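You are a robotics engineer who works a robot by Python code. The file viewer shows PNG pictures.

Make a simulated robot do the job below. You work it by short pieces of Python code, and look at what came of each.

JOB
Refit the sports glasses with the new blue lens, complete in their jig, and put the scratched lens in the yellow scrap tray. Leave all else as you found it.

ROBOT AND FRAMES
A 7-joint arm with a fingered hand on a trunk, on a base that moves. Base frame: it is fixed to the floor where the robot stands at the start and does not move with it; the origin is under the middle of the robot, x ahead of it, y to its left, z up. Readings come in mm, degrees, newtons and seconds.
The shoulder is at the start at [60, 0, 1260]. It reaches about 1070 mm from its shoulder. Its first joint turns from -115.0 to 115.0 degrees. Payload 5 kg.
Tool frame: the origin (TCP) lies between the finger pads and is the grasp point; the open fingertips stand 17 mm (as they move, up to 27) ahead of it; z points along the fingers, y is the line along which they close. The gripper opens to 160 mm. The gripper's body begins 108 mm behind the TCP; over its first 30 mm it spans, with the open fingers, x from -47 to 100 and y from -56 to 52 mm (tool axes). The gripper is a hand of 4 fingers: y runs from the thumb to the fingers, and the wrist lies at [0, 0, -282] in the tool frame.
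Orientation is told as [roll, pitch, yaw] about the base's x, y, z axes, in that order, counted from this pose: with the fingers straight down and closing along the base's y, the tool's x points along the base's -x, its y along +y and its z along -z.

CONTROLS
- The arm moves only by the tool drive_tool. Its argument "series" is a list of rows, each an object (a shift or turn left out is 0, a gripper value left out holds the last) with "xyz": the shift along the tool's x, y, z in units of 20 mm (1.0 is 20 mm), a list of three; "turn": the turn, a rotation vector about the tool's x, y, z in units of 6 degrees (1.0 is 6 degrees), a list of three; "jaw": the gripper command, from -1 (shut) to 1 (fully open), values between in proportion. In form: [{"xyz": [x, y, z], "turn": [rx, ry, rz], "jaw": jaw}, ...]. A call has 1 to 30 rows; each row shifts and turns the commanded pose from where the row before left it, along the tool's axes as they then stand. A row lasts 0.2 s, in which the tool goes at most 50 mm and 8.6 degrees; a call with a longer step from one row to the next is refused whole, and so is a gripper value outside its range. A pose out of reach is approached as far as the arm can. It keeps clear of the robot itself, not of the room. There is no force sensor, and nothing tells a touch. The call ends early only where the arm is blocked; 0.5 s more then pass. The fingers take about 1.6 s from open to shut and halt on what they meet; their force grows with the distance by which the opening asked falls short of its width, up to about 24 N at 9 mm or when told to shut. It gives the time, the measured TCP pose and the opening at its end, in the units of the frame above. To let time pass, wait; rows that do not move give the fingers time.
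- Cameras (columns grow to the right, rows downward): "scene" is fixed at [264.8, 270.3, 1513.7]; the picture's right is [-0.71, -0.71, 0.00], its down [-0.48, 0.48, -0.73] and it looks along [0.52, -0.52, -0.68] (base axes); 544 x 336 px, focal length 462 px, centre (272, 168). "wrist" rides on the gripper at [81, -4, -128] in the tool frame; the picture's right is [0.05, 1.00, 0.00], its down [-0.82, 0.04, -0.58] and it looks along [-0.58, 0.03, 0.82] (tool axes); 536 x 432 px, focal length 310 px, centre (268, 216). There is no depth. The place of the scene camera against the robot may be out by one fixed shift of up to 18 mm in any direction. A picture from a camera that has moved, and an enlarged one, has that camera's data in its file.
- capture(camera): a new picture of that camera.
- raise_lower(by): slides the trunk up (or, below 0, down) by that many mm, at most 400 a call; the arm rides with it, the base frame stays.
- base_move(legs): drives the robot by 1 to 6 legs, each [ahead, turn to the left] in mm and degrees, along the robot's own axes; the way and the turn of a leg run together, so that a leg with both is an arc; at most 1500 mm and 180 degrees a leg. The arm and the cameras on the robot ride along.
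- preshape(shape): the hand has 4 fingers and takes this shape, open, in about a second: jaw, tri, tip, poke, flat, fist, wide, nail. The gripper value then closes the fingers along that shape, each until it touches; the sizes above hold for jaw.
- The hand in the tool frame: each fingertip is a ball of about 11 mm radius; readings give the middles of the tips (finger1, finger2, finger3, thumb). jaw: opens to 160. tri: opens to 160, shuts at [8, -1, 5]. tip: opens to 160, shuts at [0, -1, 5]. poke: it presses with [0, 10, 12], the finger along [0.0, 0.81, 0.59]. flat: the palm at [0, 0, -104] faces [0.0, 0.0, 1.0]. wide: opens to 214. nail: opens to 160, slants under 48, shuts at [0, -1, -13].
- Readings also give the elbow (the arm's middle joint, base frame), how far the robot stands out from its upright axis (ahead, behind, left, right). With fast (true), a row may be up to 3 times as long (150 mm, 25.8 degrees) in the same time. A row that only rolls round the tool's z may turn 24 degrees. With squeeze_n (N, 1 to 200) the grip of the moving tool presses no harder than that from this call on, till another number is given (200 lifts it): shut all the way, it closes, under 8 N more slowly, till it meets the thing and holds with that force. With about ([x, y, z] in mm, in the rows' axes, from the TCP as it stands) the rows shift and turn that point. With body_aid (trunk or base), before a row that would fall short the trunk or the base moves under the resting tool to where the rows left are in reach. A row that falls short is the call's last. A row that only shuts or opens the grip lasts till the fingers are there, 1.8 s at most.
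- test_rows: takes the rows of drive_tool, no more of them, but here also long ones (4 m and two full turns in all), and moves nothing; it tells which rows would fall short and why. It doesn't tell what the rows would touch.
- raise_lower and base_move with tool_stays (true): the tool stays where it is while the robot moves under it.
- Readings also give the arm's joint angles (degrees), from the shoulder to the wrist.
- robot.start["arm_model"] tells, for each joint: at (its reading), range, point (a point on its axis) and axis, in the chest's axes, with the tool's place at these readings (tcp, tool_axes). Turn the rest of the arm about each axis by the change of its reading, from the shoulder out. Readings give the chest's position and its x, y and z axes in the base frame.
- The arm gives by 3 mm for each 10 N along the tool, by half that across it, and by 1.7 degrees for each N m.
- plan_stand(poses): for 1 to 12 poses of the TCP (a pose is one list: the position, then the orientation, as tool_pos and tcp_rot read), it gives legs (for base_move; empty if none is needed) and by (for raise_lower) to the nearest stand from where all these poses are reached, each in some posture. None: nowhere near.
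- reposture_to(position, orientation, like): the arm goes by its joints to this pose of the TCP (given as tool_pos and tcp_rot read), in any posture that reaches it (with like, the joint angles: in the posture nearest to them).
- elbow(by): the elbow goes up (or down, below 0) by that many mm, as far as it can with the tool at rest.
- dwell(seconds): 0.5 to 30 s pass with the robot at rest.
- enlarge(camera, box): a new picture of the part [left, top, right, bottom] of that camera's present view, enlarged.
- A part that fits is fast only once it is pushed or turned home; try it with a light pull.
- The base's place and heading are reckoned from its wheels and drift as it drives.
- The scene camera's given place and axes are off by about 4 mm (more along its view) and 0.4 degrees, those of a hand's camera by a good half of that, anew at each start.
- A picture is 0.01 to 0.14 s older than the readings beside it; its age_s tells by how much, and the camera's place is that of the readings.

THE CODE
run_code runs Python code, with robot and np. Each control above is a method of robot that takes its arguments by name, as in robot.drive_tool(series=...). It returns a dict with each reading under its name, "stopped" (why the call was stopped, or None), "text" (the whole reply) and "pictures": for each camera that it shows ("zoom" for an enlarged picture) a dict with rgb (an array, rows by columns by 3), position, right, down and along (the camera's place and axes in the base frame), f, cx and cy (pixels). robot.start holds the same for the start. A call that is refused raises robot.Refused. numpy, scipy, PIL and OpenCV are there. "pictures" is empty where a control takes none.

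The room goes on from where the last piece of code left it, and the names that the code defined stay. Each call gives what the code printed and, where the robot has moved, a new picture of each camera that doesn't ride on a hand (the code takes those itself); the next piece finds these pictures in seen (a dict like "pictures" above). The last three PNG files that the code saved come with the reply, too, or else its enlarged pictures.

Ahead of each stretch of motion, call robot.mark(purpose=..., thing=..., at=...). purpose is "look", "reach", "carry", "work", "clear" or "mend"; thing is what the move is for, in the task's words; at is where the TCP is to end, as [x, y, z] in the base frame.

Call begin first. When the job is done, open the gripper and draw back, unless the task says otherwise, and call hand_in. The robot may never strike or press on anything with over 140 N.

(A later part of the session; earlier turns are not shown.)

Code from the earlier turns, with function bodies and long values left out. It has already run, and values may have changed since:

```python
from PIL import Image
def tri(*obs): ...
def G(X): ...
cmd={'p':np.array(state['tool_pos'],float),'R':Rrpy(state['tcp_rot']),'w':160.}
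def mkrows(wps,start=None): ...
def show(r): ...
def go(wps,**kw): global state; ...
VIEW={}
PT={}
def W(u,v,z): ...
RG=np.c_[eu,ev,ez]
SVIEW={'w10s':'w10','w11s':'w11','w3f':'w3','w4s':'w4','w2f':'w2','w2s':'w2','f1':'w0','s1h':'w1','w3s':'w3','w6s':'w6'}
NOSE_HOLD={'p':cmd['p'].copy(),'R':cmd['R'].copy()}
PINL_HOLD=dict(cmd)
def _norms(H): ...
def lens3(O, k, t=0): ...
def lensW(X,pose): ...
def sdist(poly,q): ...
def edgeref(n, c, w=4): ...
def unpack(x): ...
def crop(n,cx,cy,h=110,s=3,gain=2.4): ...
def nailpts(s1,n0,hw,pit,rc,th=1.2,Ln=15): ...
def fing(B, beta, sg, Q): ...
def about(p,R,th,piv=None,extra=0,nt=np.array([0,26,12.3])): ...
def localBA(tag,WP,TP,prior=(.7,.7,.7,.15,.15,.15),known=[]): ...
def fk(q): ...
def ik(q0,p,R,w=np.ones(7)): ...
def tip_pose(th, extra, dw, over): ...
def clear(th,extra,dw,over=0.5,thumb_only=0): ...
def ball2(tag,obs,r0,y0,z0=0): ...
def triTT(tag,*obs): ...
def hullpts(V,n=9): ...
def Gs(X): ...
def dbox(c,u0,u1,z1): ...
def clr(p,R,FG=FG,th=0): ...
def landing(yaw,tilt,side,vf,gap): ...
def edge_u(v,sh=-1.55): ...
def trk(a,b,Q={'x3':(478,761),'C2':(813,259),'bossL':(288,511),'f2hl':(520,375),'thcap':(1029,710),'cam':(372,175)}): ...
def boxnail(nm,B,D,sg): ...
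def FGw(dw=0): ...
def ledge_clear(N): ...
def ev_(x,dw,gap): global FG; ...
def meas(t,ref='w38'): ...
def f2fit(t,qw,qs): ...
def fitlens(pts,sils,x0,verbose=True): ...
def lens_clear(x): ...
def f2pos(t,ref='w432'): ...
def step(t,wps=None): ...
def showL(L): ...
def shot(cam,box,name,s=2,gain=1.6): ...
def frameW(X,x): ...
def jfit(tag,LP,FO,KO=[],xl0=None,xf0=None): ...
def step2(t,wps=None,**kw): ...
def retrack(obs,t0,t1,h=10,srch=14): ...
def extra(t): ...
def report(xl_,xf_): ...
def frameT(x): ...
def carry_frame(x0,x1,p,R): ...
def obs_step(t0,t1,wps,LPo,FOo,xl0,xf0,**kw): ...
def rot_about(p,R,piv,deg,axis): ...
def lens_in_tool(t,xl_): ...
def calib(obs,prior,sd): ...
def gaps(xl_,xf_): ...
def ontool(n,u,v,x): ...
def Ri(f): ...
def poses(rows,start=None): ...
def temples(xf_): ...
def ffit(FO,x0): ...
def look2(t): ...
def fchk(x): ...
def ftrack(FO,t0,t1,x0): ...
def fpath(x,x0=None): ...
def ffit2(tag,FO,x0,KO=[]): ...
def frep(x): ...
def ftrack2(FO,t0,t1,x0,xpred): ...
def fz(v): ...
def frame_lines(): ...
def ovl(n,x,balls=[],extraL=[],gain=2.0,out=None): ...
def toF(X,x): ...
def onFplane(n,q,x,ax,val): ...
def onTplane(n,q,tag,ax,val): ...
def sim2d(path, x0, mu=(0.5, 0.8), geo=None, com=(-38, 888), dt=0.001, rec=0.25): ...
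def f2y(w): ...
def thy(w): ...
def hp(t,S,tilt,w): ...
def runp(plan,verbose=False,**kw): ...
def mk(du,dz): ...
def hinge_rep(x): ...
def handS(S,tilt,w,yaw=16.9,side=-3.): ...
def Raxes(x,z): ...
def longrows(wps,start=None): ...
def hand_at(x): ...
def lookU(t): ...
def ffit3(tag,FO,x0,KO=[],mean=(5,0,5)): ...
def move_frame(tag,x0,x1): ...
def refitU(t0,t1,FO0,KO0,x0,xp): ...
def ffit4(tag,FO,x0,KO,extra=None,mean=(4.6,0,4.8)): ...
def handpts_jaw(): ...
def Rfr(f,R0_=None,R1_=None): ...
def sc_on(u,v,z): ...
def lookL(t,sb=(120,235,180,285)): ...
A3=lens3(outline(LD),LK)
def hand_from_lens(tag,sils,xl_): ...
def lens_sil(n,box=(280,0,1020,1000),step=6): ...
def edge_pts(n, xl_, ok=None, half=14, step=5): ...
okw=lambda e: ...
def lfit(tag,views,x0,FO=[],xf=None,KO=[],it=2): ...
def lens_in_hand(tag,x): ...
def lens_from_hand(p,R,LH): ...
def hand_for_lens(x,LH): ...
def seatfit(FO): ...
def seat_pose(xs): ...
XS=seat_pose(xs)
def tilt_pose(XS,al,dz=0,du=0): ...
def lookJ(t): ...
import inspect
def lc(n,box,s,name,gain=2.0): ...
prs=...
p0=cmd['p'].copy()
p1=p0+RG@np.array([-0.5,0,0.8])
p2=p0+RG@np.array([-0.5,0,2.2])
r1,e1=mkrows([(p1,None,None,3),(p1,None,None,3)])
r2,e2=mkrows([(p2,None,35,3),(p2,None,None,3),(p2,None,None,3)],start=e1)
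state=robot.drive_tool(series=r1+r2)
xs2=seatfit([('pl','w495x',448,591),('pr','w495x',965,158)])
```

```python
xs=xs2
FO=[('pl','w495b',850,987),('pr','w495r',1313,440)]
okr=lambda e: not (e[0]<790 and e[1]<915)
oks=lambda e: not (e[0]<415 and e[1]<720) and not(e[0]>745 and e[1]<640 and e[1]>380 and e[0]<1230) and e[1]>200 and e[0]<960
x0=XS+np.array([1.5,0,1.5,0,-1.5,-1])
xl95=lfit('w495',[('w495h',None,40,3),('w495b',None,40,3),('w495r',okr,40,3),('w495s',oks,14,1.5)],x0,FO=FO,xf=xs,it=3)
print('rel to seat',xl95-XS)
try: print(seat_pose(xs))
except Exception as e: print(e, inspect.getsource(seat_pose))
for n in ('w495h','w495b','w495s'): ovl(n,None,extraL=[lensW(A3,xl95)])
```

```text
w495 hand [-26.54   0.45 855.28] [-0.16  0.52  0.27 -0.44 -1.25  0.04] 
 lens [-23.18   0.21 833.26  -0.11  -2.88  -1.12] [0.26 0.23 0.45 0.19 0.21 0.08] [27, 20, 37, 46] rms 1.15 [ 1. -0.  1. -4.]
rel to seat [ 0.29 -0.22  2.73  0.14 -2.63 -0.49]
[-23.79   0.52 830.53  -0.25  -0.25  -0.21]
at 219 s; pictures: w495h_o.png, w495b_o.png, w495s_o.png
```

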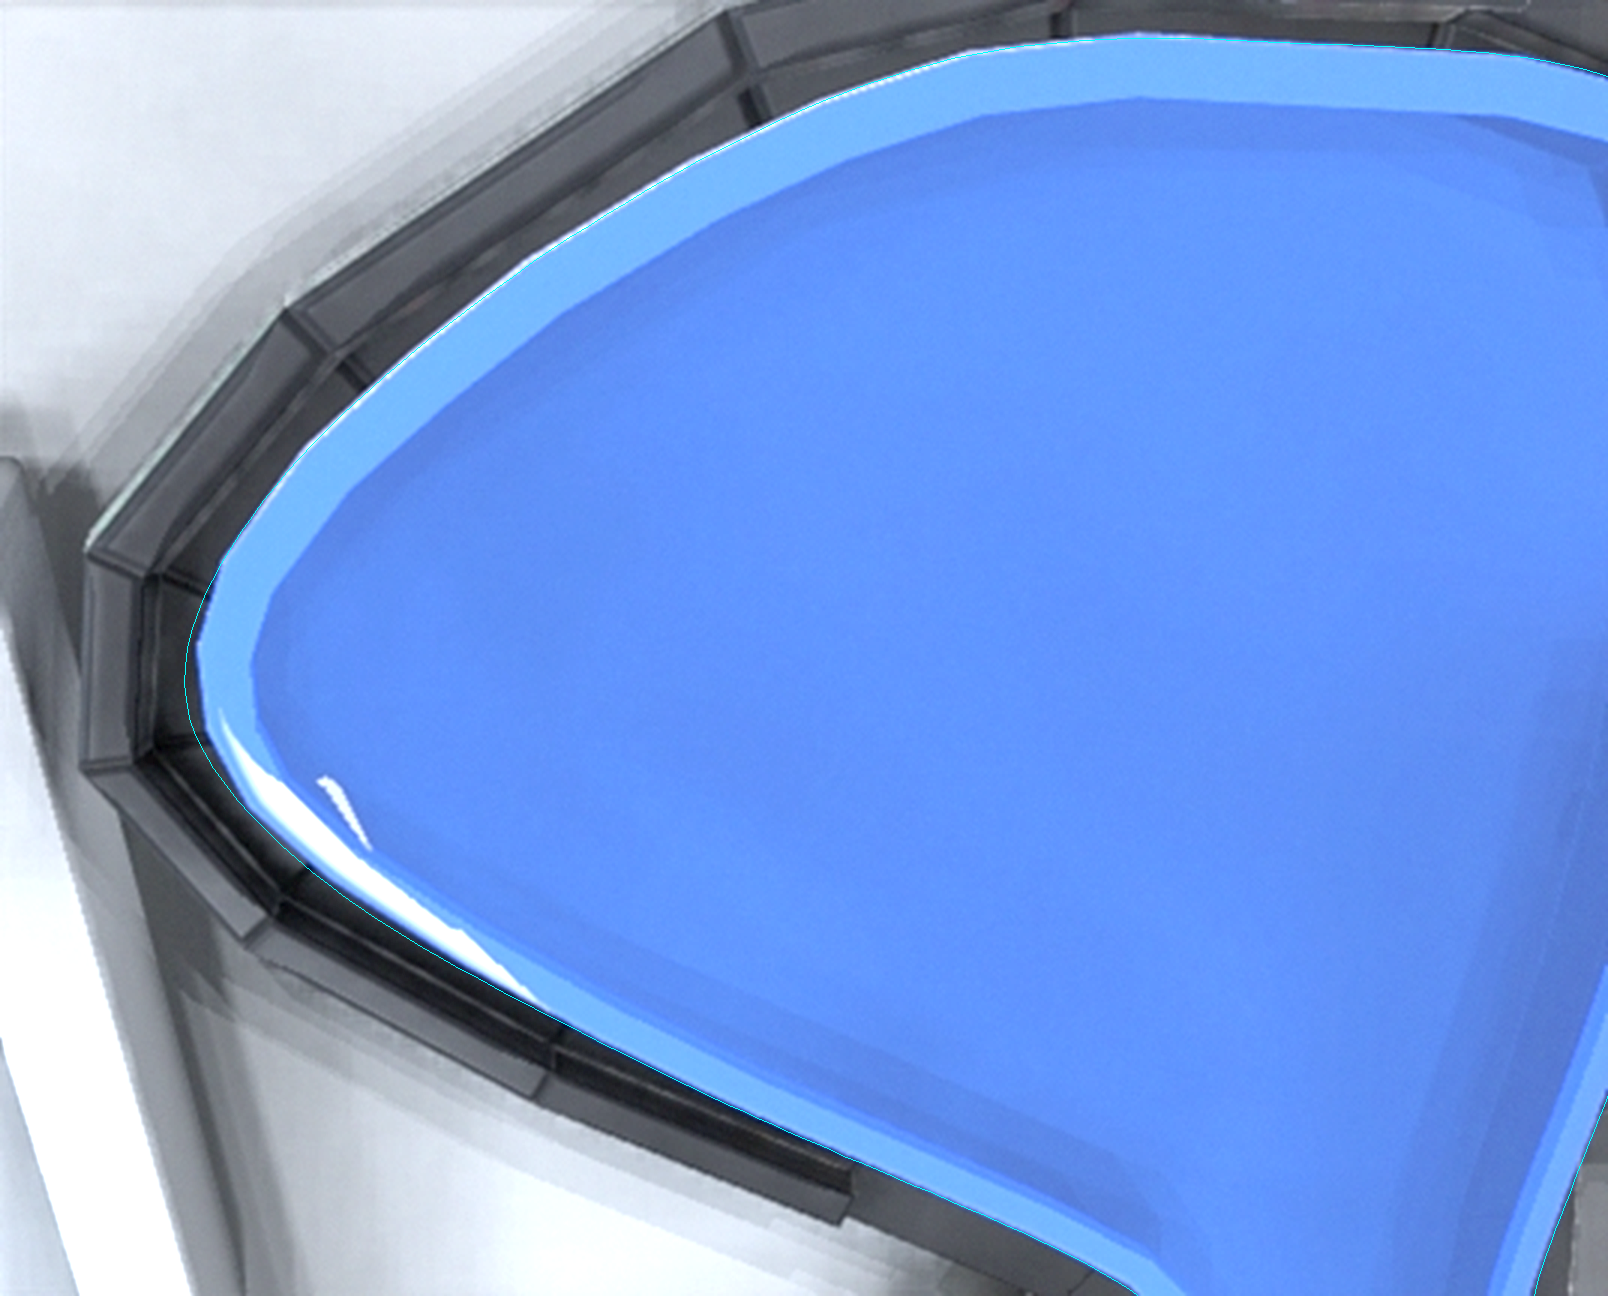

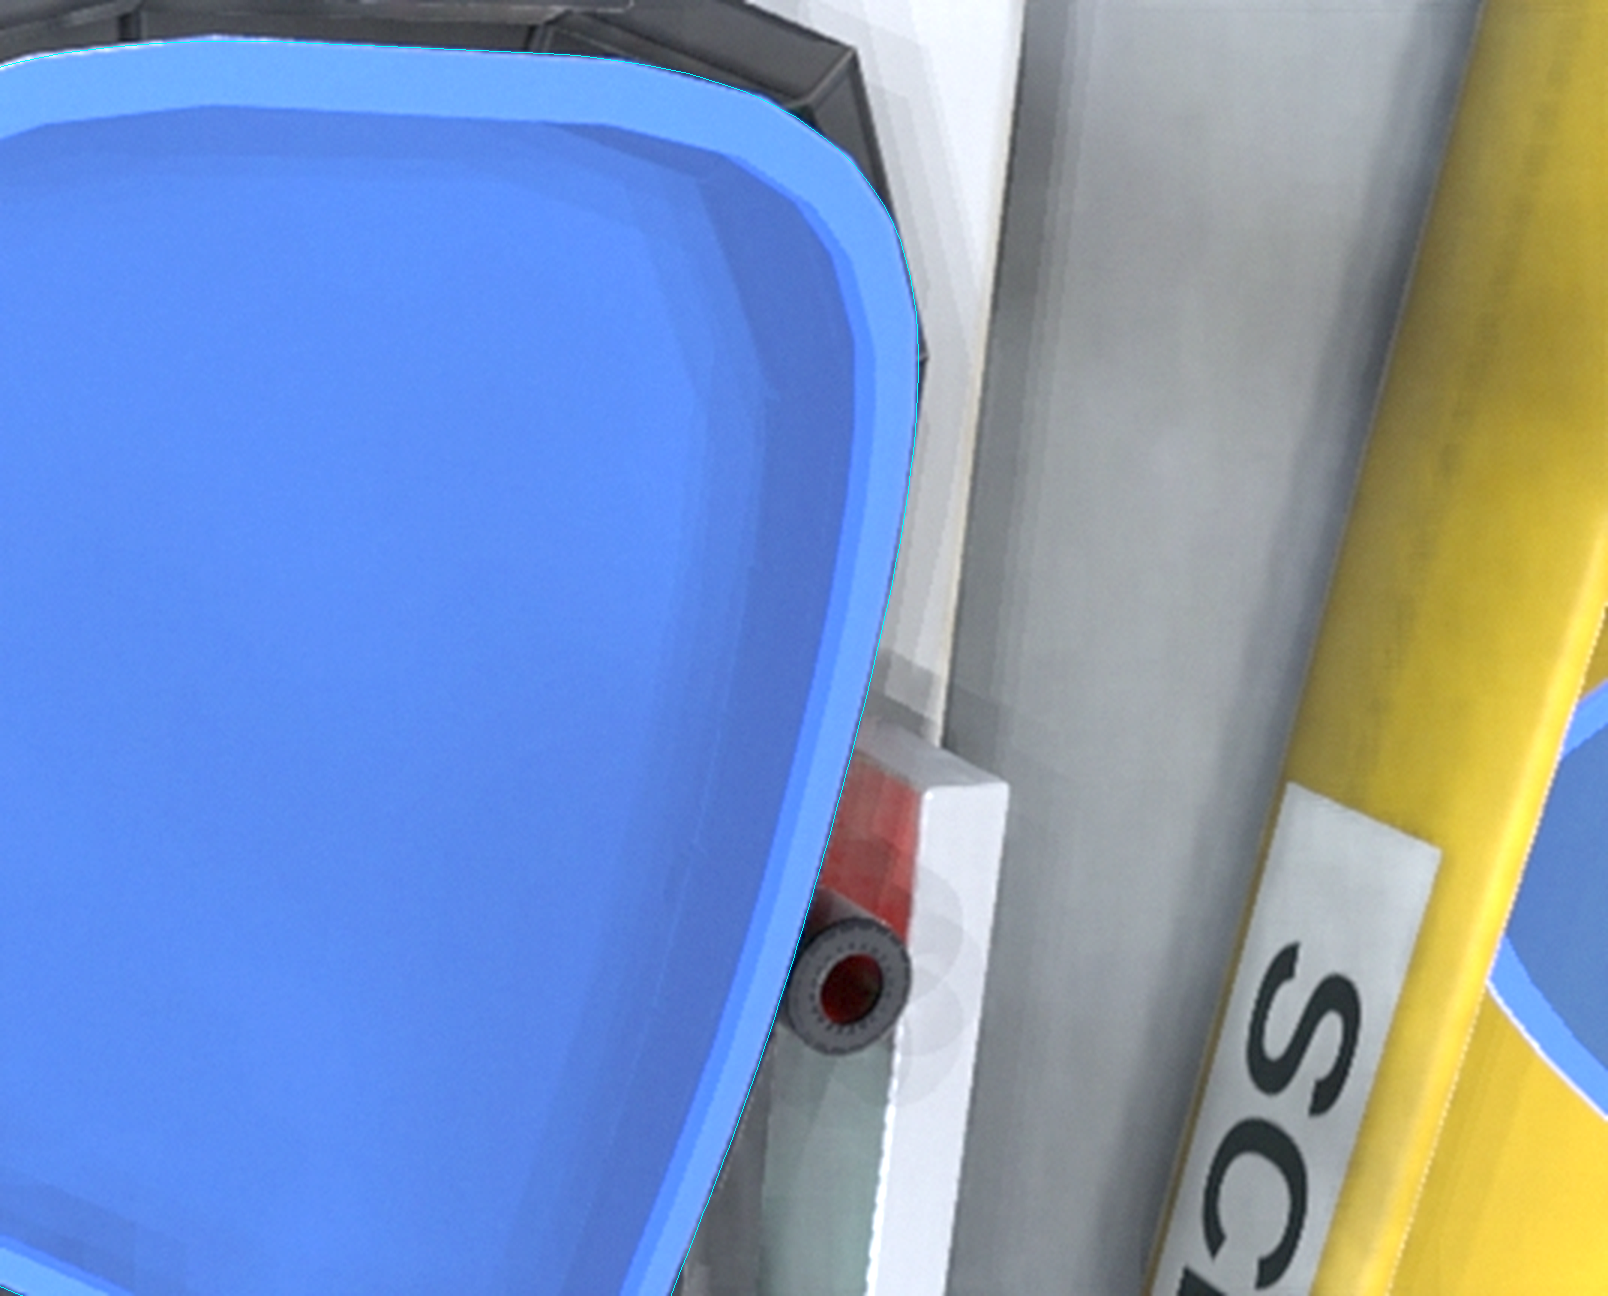

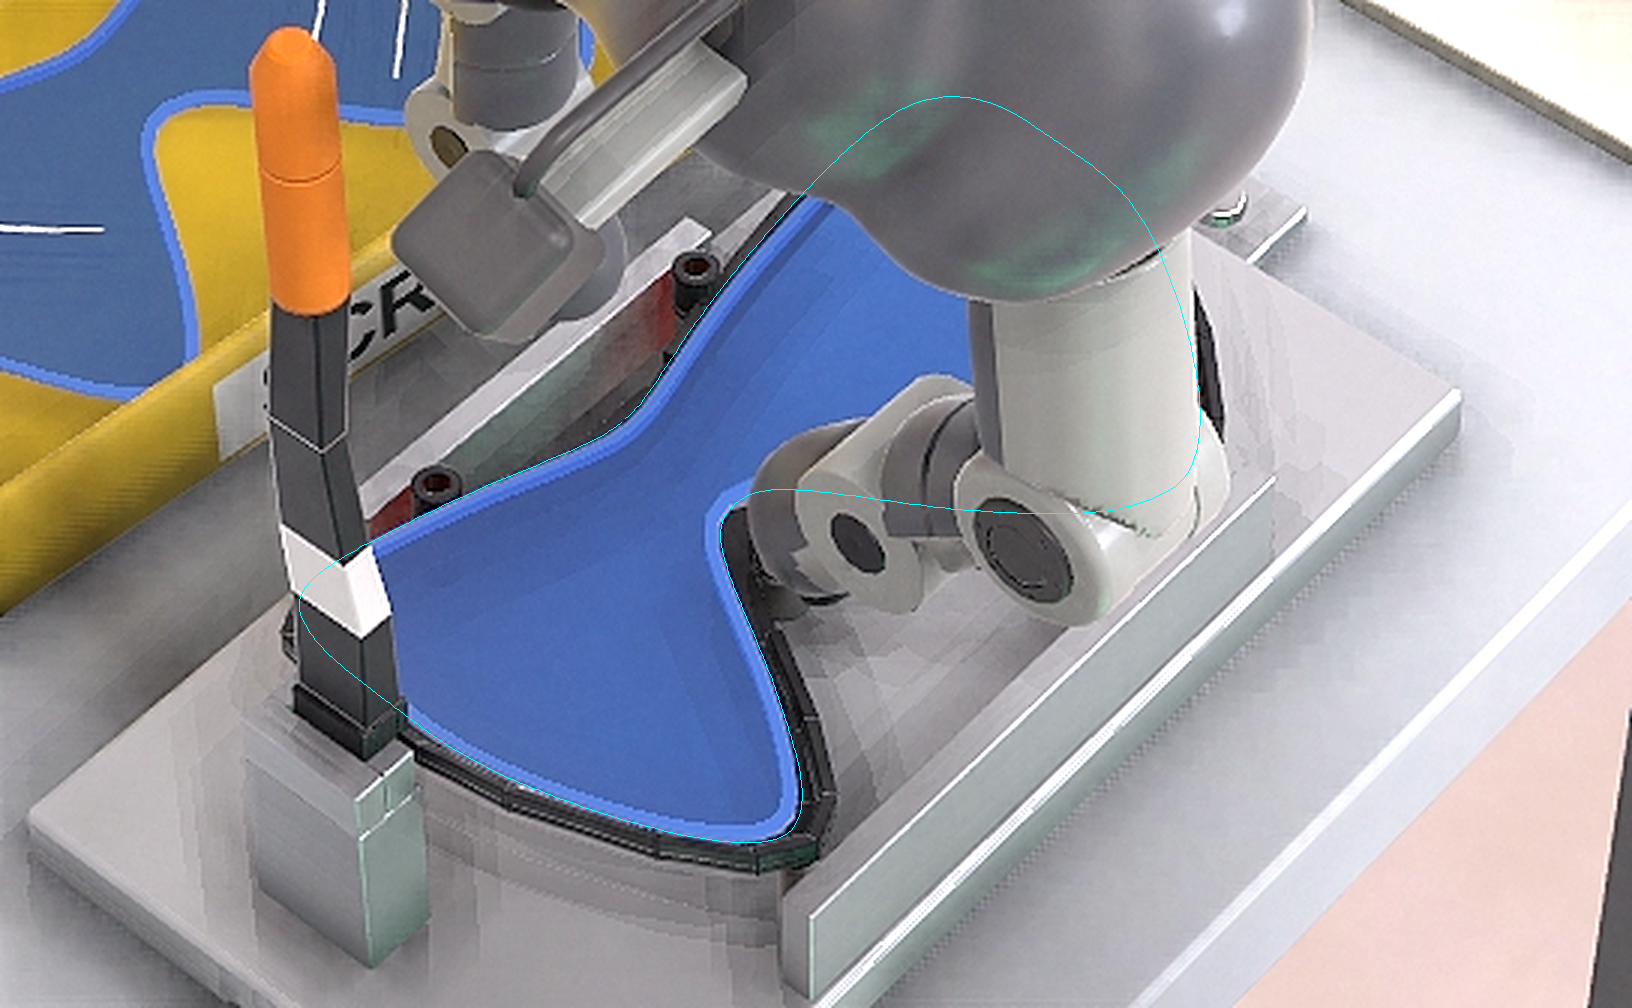

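```python
Rn=cmd['R'].copy(); wn=12
def thumb_to(u,v,z,w=wn,R=Rn): return W(u,v,z)-R@np.array([0,-(w/2+11.7),-0.5])
pa=cmd['p']+np.array([0,0,7.]); pb=thumb_to(-22,16,854); pc=thumb_to(-26.5,16,845.9); pd=thumb_to(-29.5,16,845.9)
print(G(pa),G(pb),G(pc),G(pd))
robot.mark(purpose='mend',thing='new blue lens',at=[float(a) for a in pd])
go([(pa,None,None,7),(pb,None,wn,6),(pb,None,None,6),(pc,None,None,3),(pd,None,None,1.0)],squeeze_n=8)
lookJ('w496')
shot('wrist',(250,0,350,150),'w496b',3,gain=1.9); VIEW['w496b']='w496'
for n in ('w496f_e.png','w496s_e.png'): Image.open(n).copy().save(n)
```

```text
[-25.89   0.17 863.13] [ -5.19  15.75 859.57] [ -9.69  15.75 851.47] [-12.69  15.75 851.47]
t 222.3 stopped None pos [ 720.5 -128.   852.4] rot [19.9, 0.0, -86.0] w 13.1 | err [0.79, 0.34, 0.93] [-0.07, 0.06, -0.16]
  tips [[29.3, 125.2, -15.7], [0.0, 15.4, 6.7], [-29.7, 121.7, -11.8], [-0.6, -17.7, 3.6]] 
  q [26.0, 46.9, 7.2, 123.8, -18.4, -10.6, -1.7] chest [173.2, -0.7, 1260.9]
w496a (432, 536, 3) 1039.8 261.3 288.0
w496f (432, 536, 3) 310.5 268.0 216.0
w496h (432, 536, 3) 832.1 477.0 578.9
w496s (336, 544, 3) 1938.6 290.9 -50.4
w496b (432, 536, 3) 894.2 175.8 622.1
at 222 s; pictures: scene, w496b_e.png, w496f_e.png, w496s_e.png
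```

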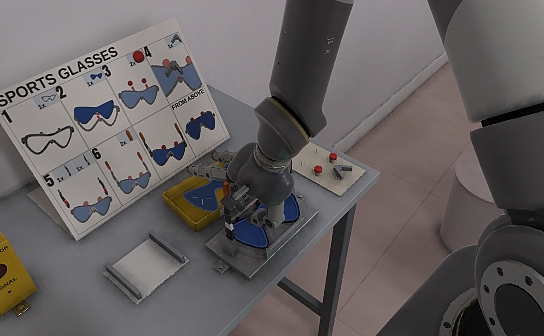

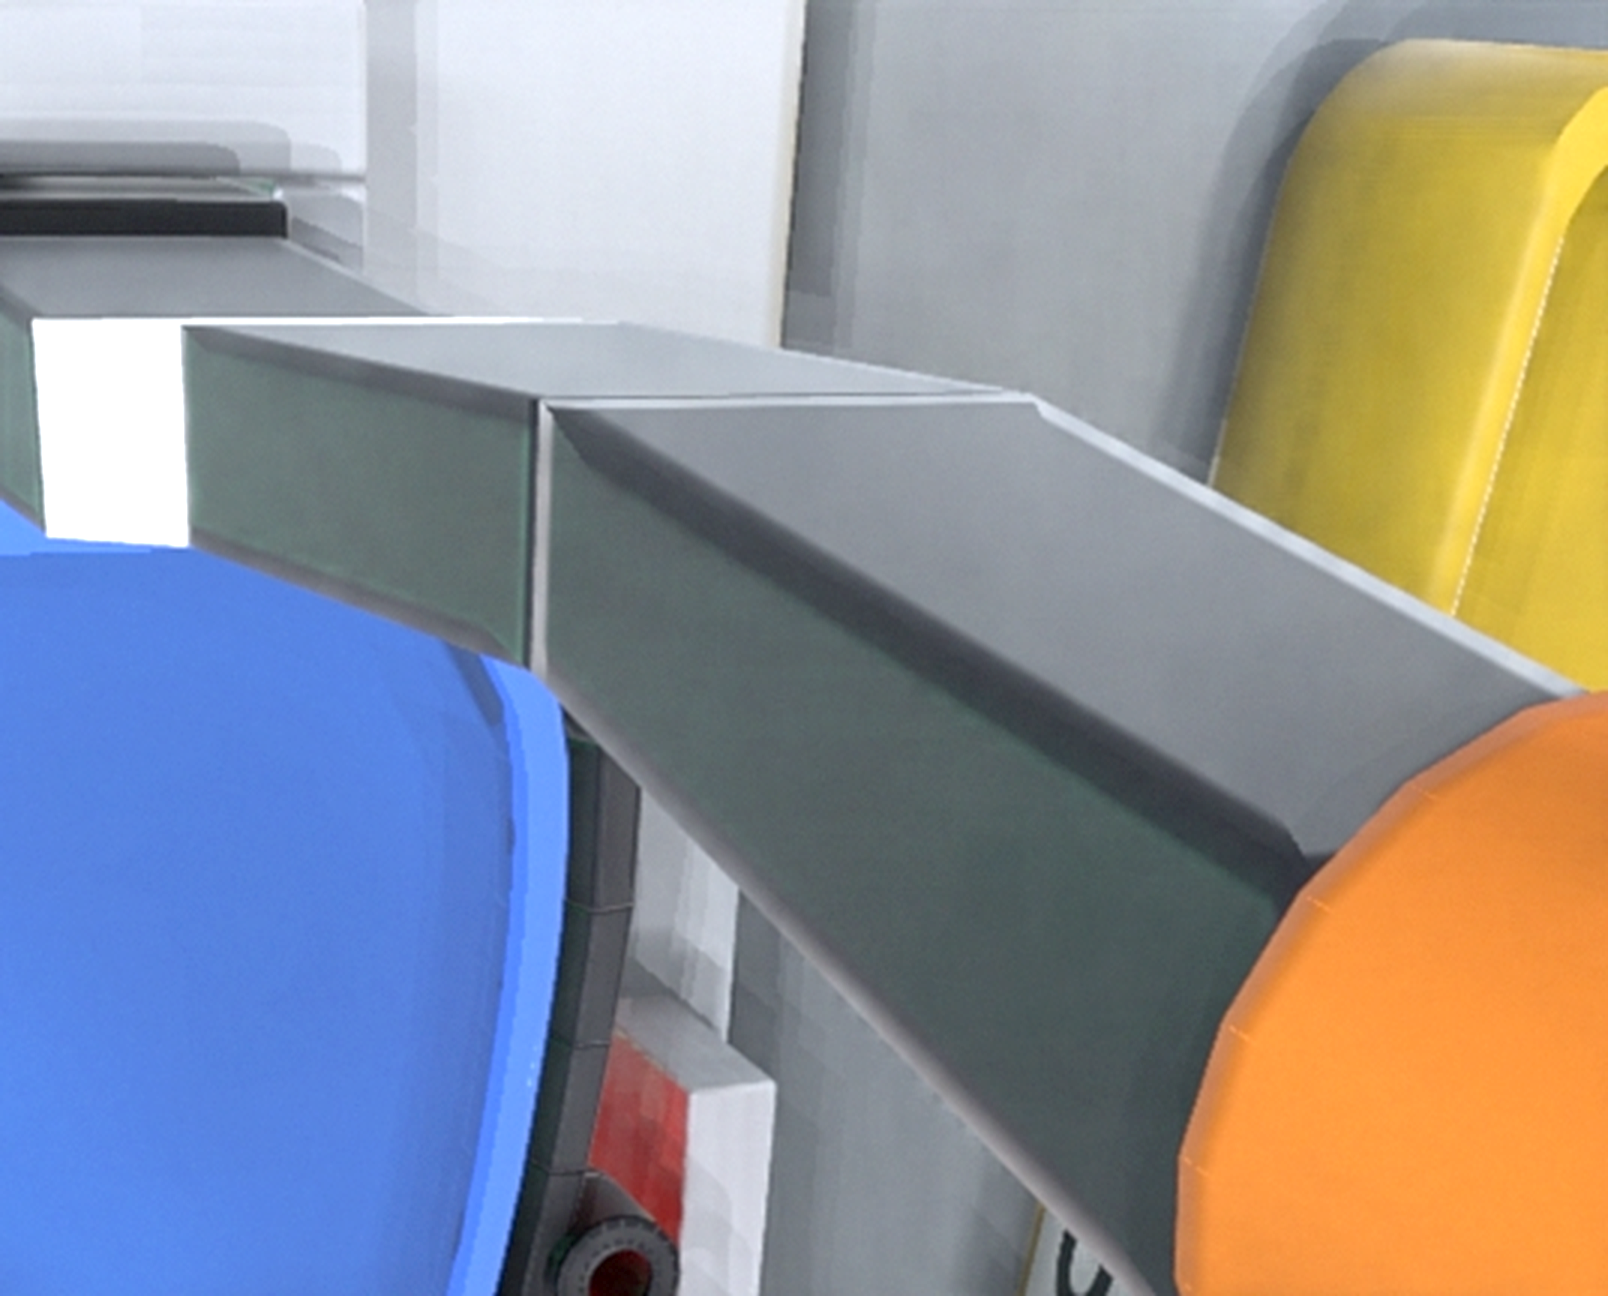

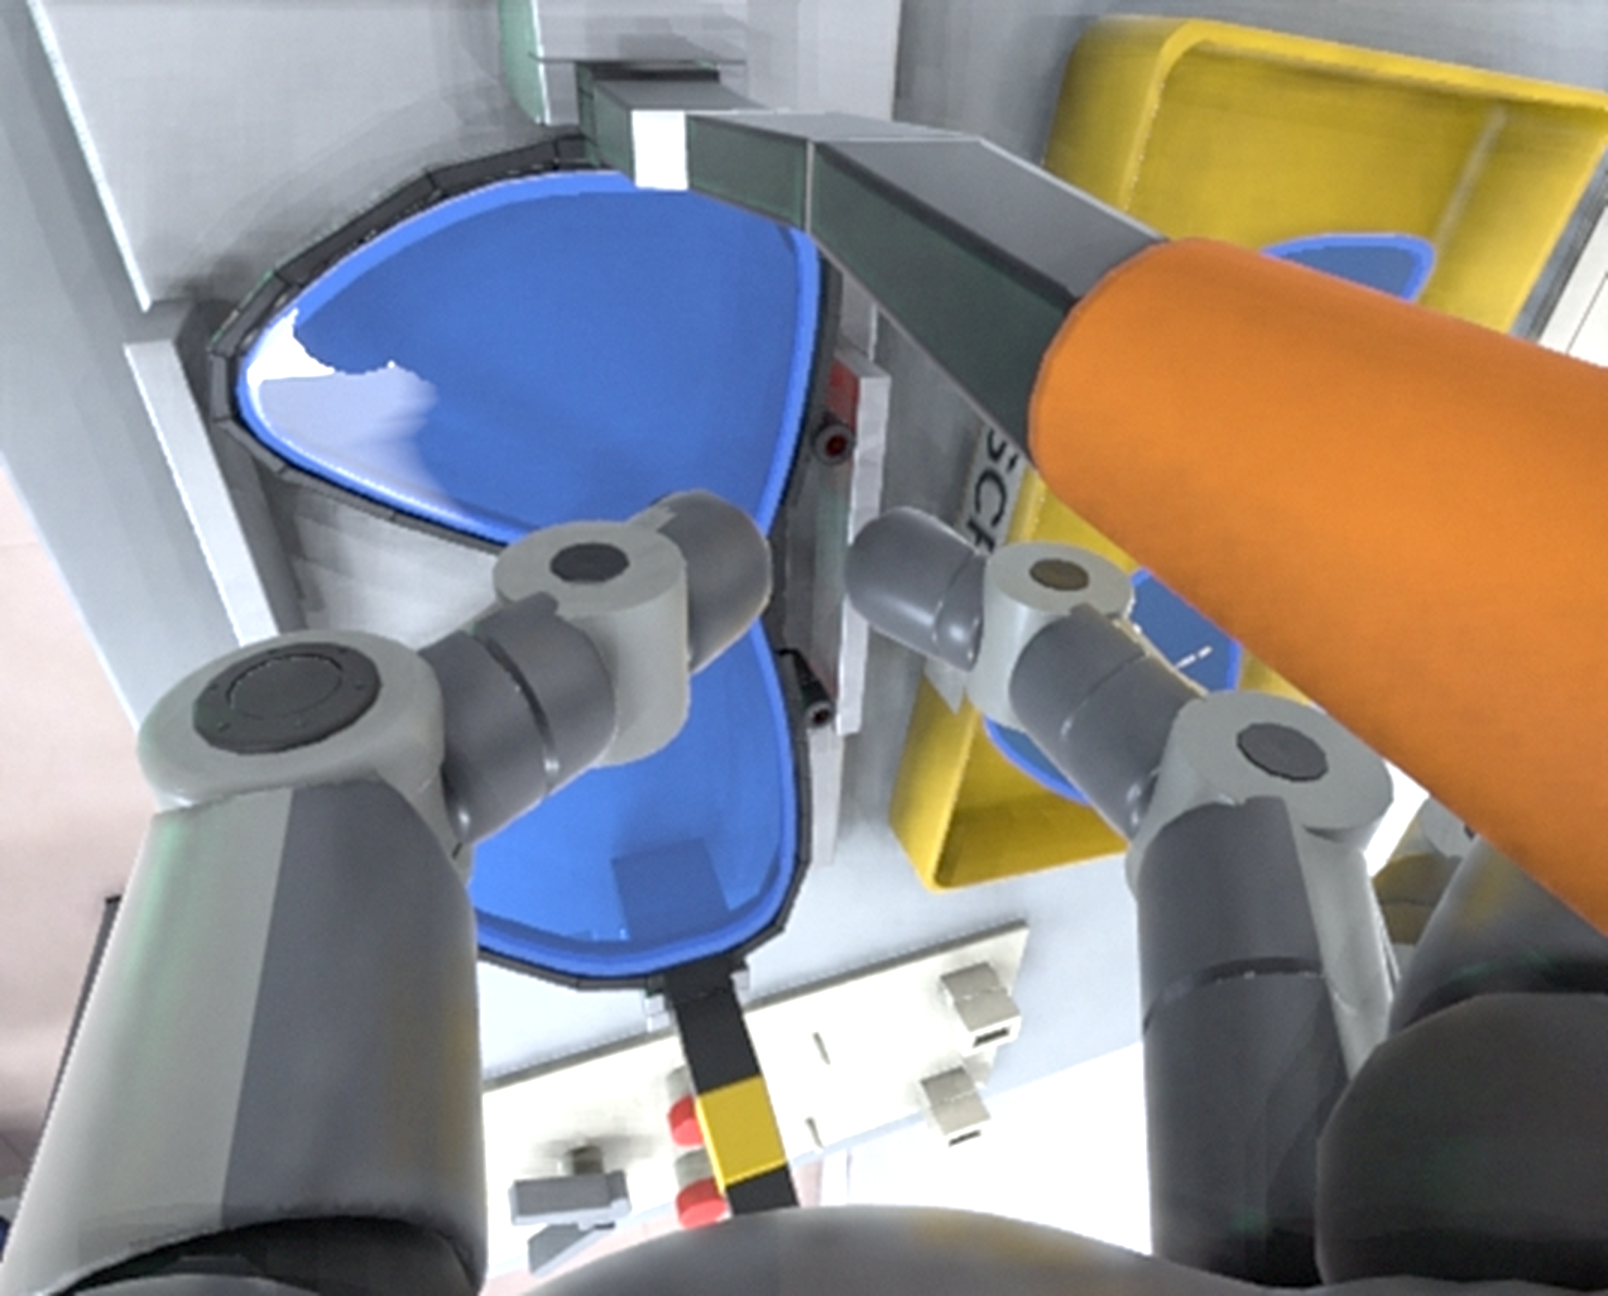

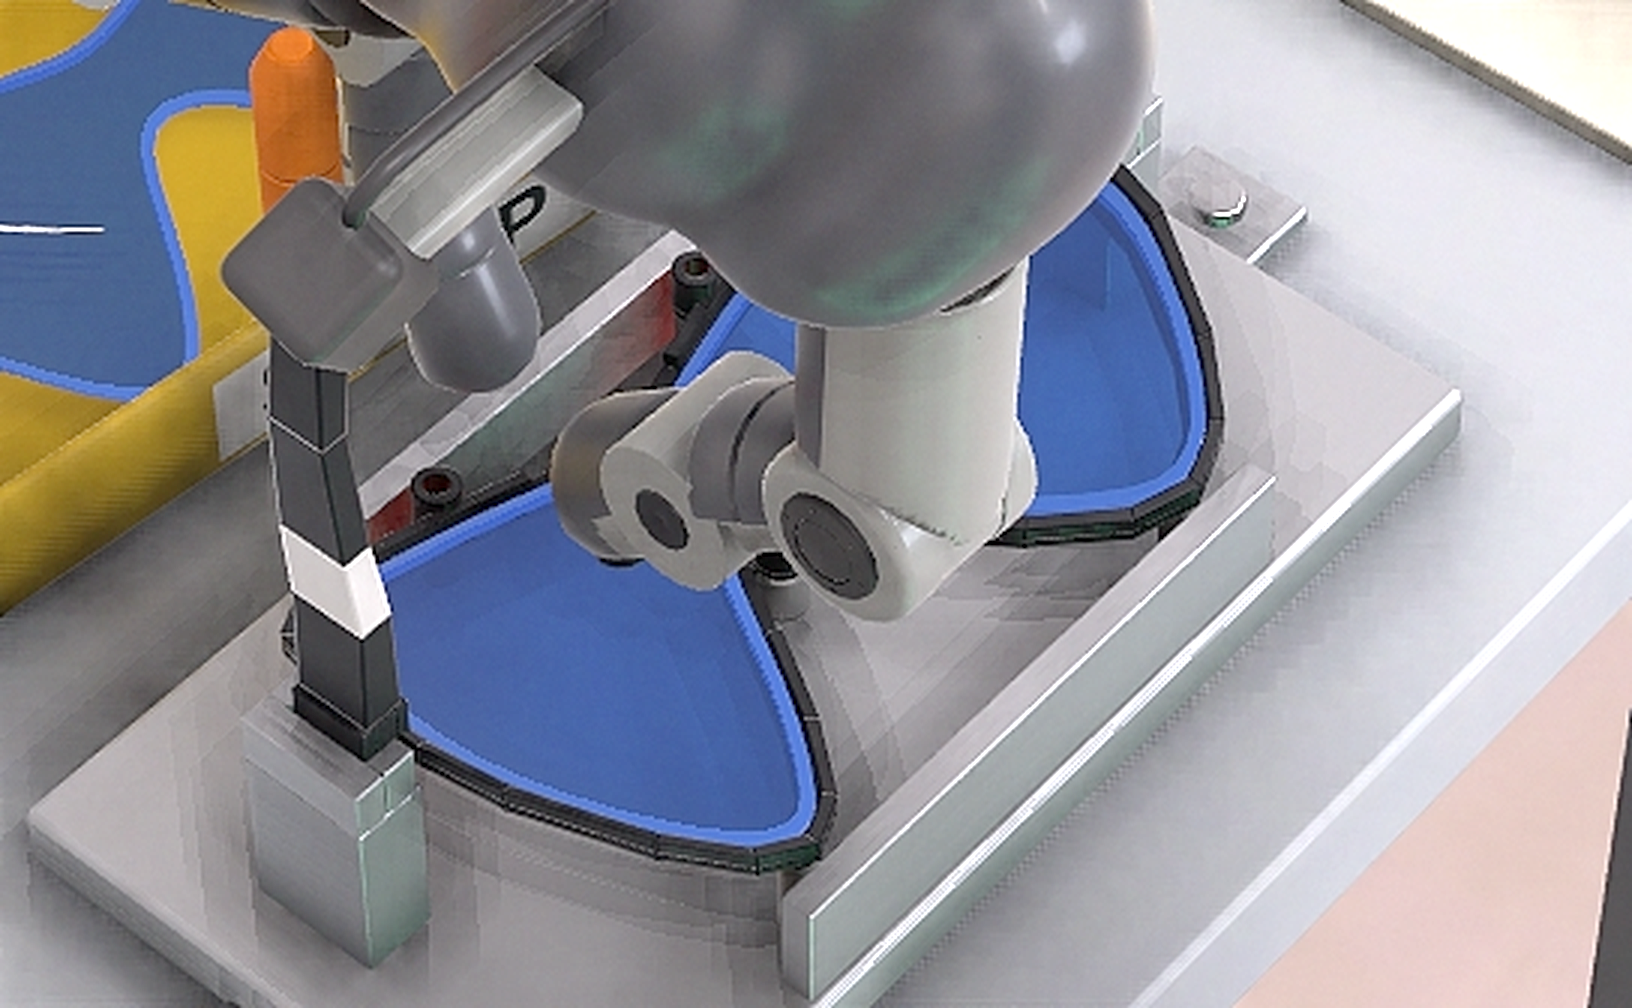

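```python
shot('scene',(262,184,304,226),'w496y',3,gain=2.0); SVIEW['w496y']='w496'
shot('wrist',(150,200,300,340),'w496r',3,gain=1.9); VIEW['w496r']='w496'
shot('wrist',(60,40,290,200),'w496l',3,gain=1.9); VIEW['w496l']='w496'
for n in ('w496y_e.png','w496r_e.png','w496l_e.png'): Image.open(n).copy().save(n)
print(PINL_HOLD,NOSE_HOLD)
print({k:np.round(G(v),1).tolist() for k,v in PT.items()})
```

```text
w496y (336, 544, 3) 3692.6 184.0 -128.0
w496r (432, 536, 3) 958.1 400.7 49.4
w496l (432, 536, 3) 723.6 484.7 439.7
{'p': array([ 725.73, -396.79,  831.3 ]), 'R': array([[-0.94,  0.33, -0.07],
       [ 0.32,  0.94,  0.06],
       [ 0.09,  0.03, -1.  ]]), 'w': 0} {'p': array([ 692.22, -370.47,  830.74]), 'R': array([[-0.12,  0.99,  0.09],
       [ 0.99,  0.12,  0.01],
       [-0.  ,  0.09, -1.  ]])}
{'sockF': [-66.5, -224.9, 821.4], 'sockR': [-29.5, -253.0, 821.5], 'sockL': [-29.4, -197.0, 821.4], 'hc1': [-103.9, -276.3, 810.0], 'hc2': [-103.8, -173.3, 809.6], 'hc3': [95.2, -173.4, 809.5], 'x1': [-45.8, -46.2, 839.2], 'x2': [-32.2, -41.3, 837.5], 'x3': [-38.3, 42.6, 837.6], 'A1': [-59.2, -29.9, 834.7], 'A2': [-31.2, -63.9, 846.7], 'B1': [-43.1, -25.9, 833.7], 'B2': [-17.2, -62.1, 845.7], 'C1': [-67.3, -53.9, 842.2], 'C2': [-17.1, -36.0, 835.9], 'D1': [-55.3, 56.3, 843.2], 'D2': [-23.1, 30.1, 834.4], 'E1': [-25.0, 60.2, 844.5], 'E2': [-49.2, 28.3, 833.9], 'redR': [0.0, -30.0, 845.2], 'redL': [-0.0, 30.0, 845.2], 'topR': [-34.4, -79.8, 993.2], 'fwall': [-96.4, -54.7, 836.3], 'rect': [80.8, -197.9, 832.8], 'boss': [-43.3, 0.5, 834.0], 'T:f2cap': [-704.8, 240.0, -15.6], 'T:thcap': [-707.8, 175.6, -22.2], 'T:f2open': [-700.5, 291.6, -22.5], 'T:f1open': [-670.0, 289.6, -22.8], 'T:Ltto': [-698.9, 181.3, -4.3], 'wallB': [10.6, -39.9, 833.5], 'wallF': [5.6, -39.8, 833.7], 'bossR':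 [-0.0, -30.5, 837.1], 'T:nailc': [-720.8, 180.9, 9.6], 'jigc': [-97.8, -103.9, 815.8], 'boss2': [-44.3, 0.4, 834.5], 'wallLB': [11.5, 39.7, 831.3], 'pinL2': [-0.6, 29.9, 845.5], 'x1c': [-45.7, -47.4, 839.0], 'x2c': [-31.9, -42.8, 837.1], 'D2c': [-23.2, 28.7, 833.8], 'T:th22': [-708.3, 169.6, -22.4], 'T:f22': [-703.9, 248.9, -16.7], 'FWfi': [-44.4, 81.0, 856.6], 'FWfo': [-44.3, 86.6, 856.4], 'FWbo': [-41.4, 86.6, 857.7], 'PEDfi': [-44.2, 80.0, 847.5], 'BWfo': [-25.2, 86.4, 856.7]}
at 222 s; pictures: w496y_e.png, w496r_e.png, w496l_e.png
```

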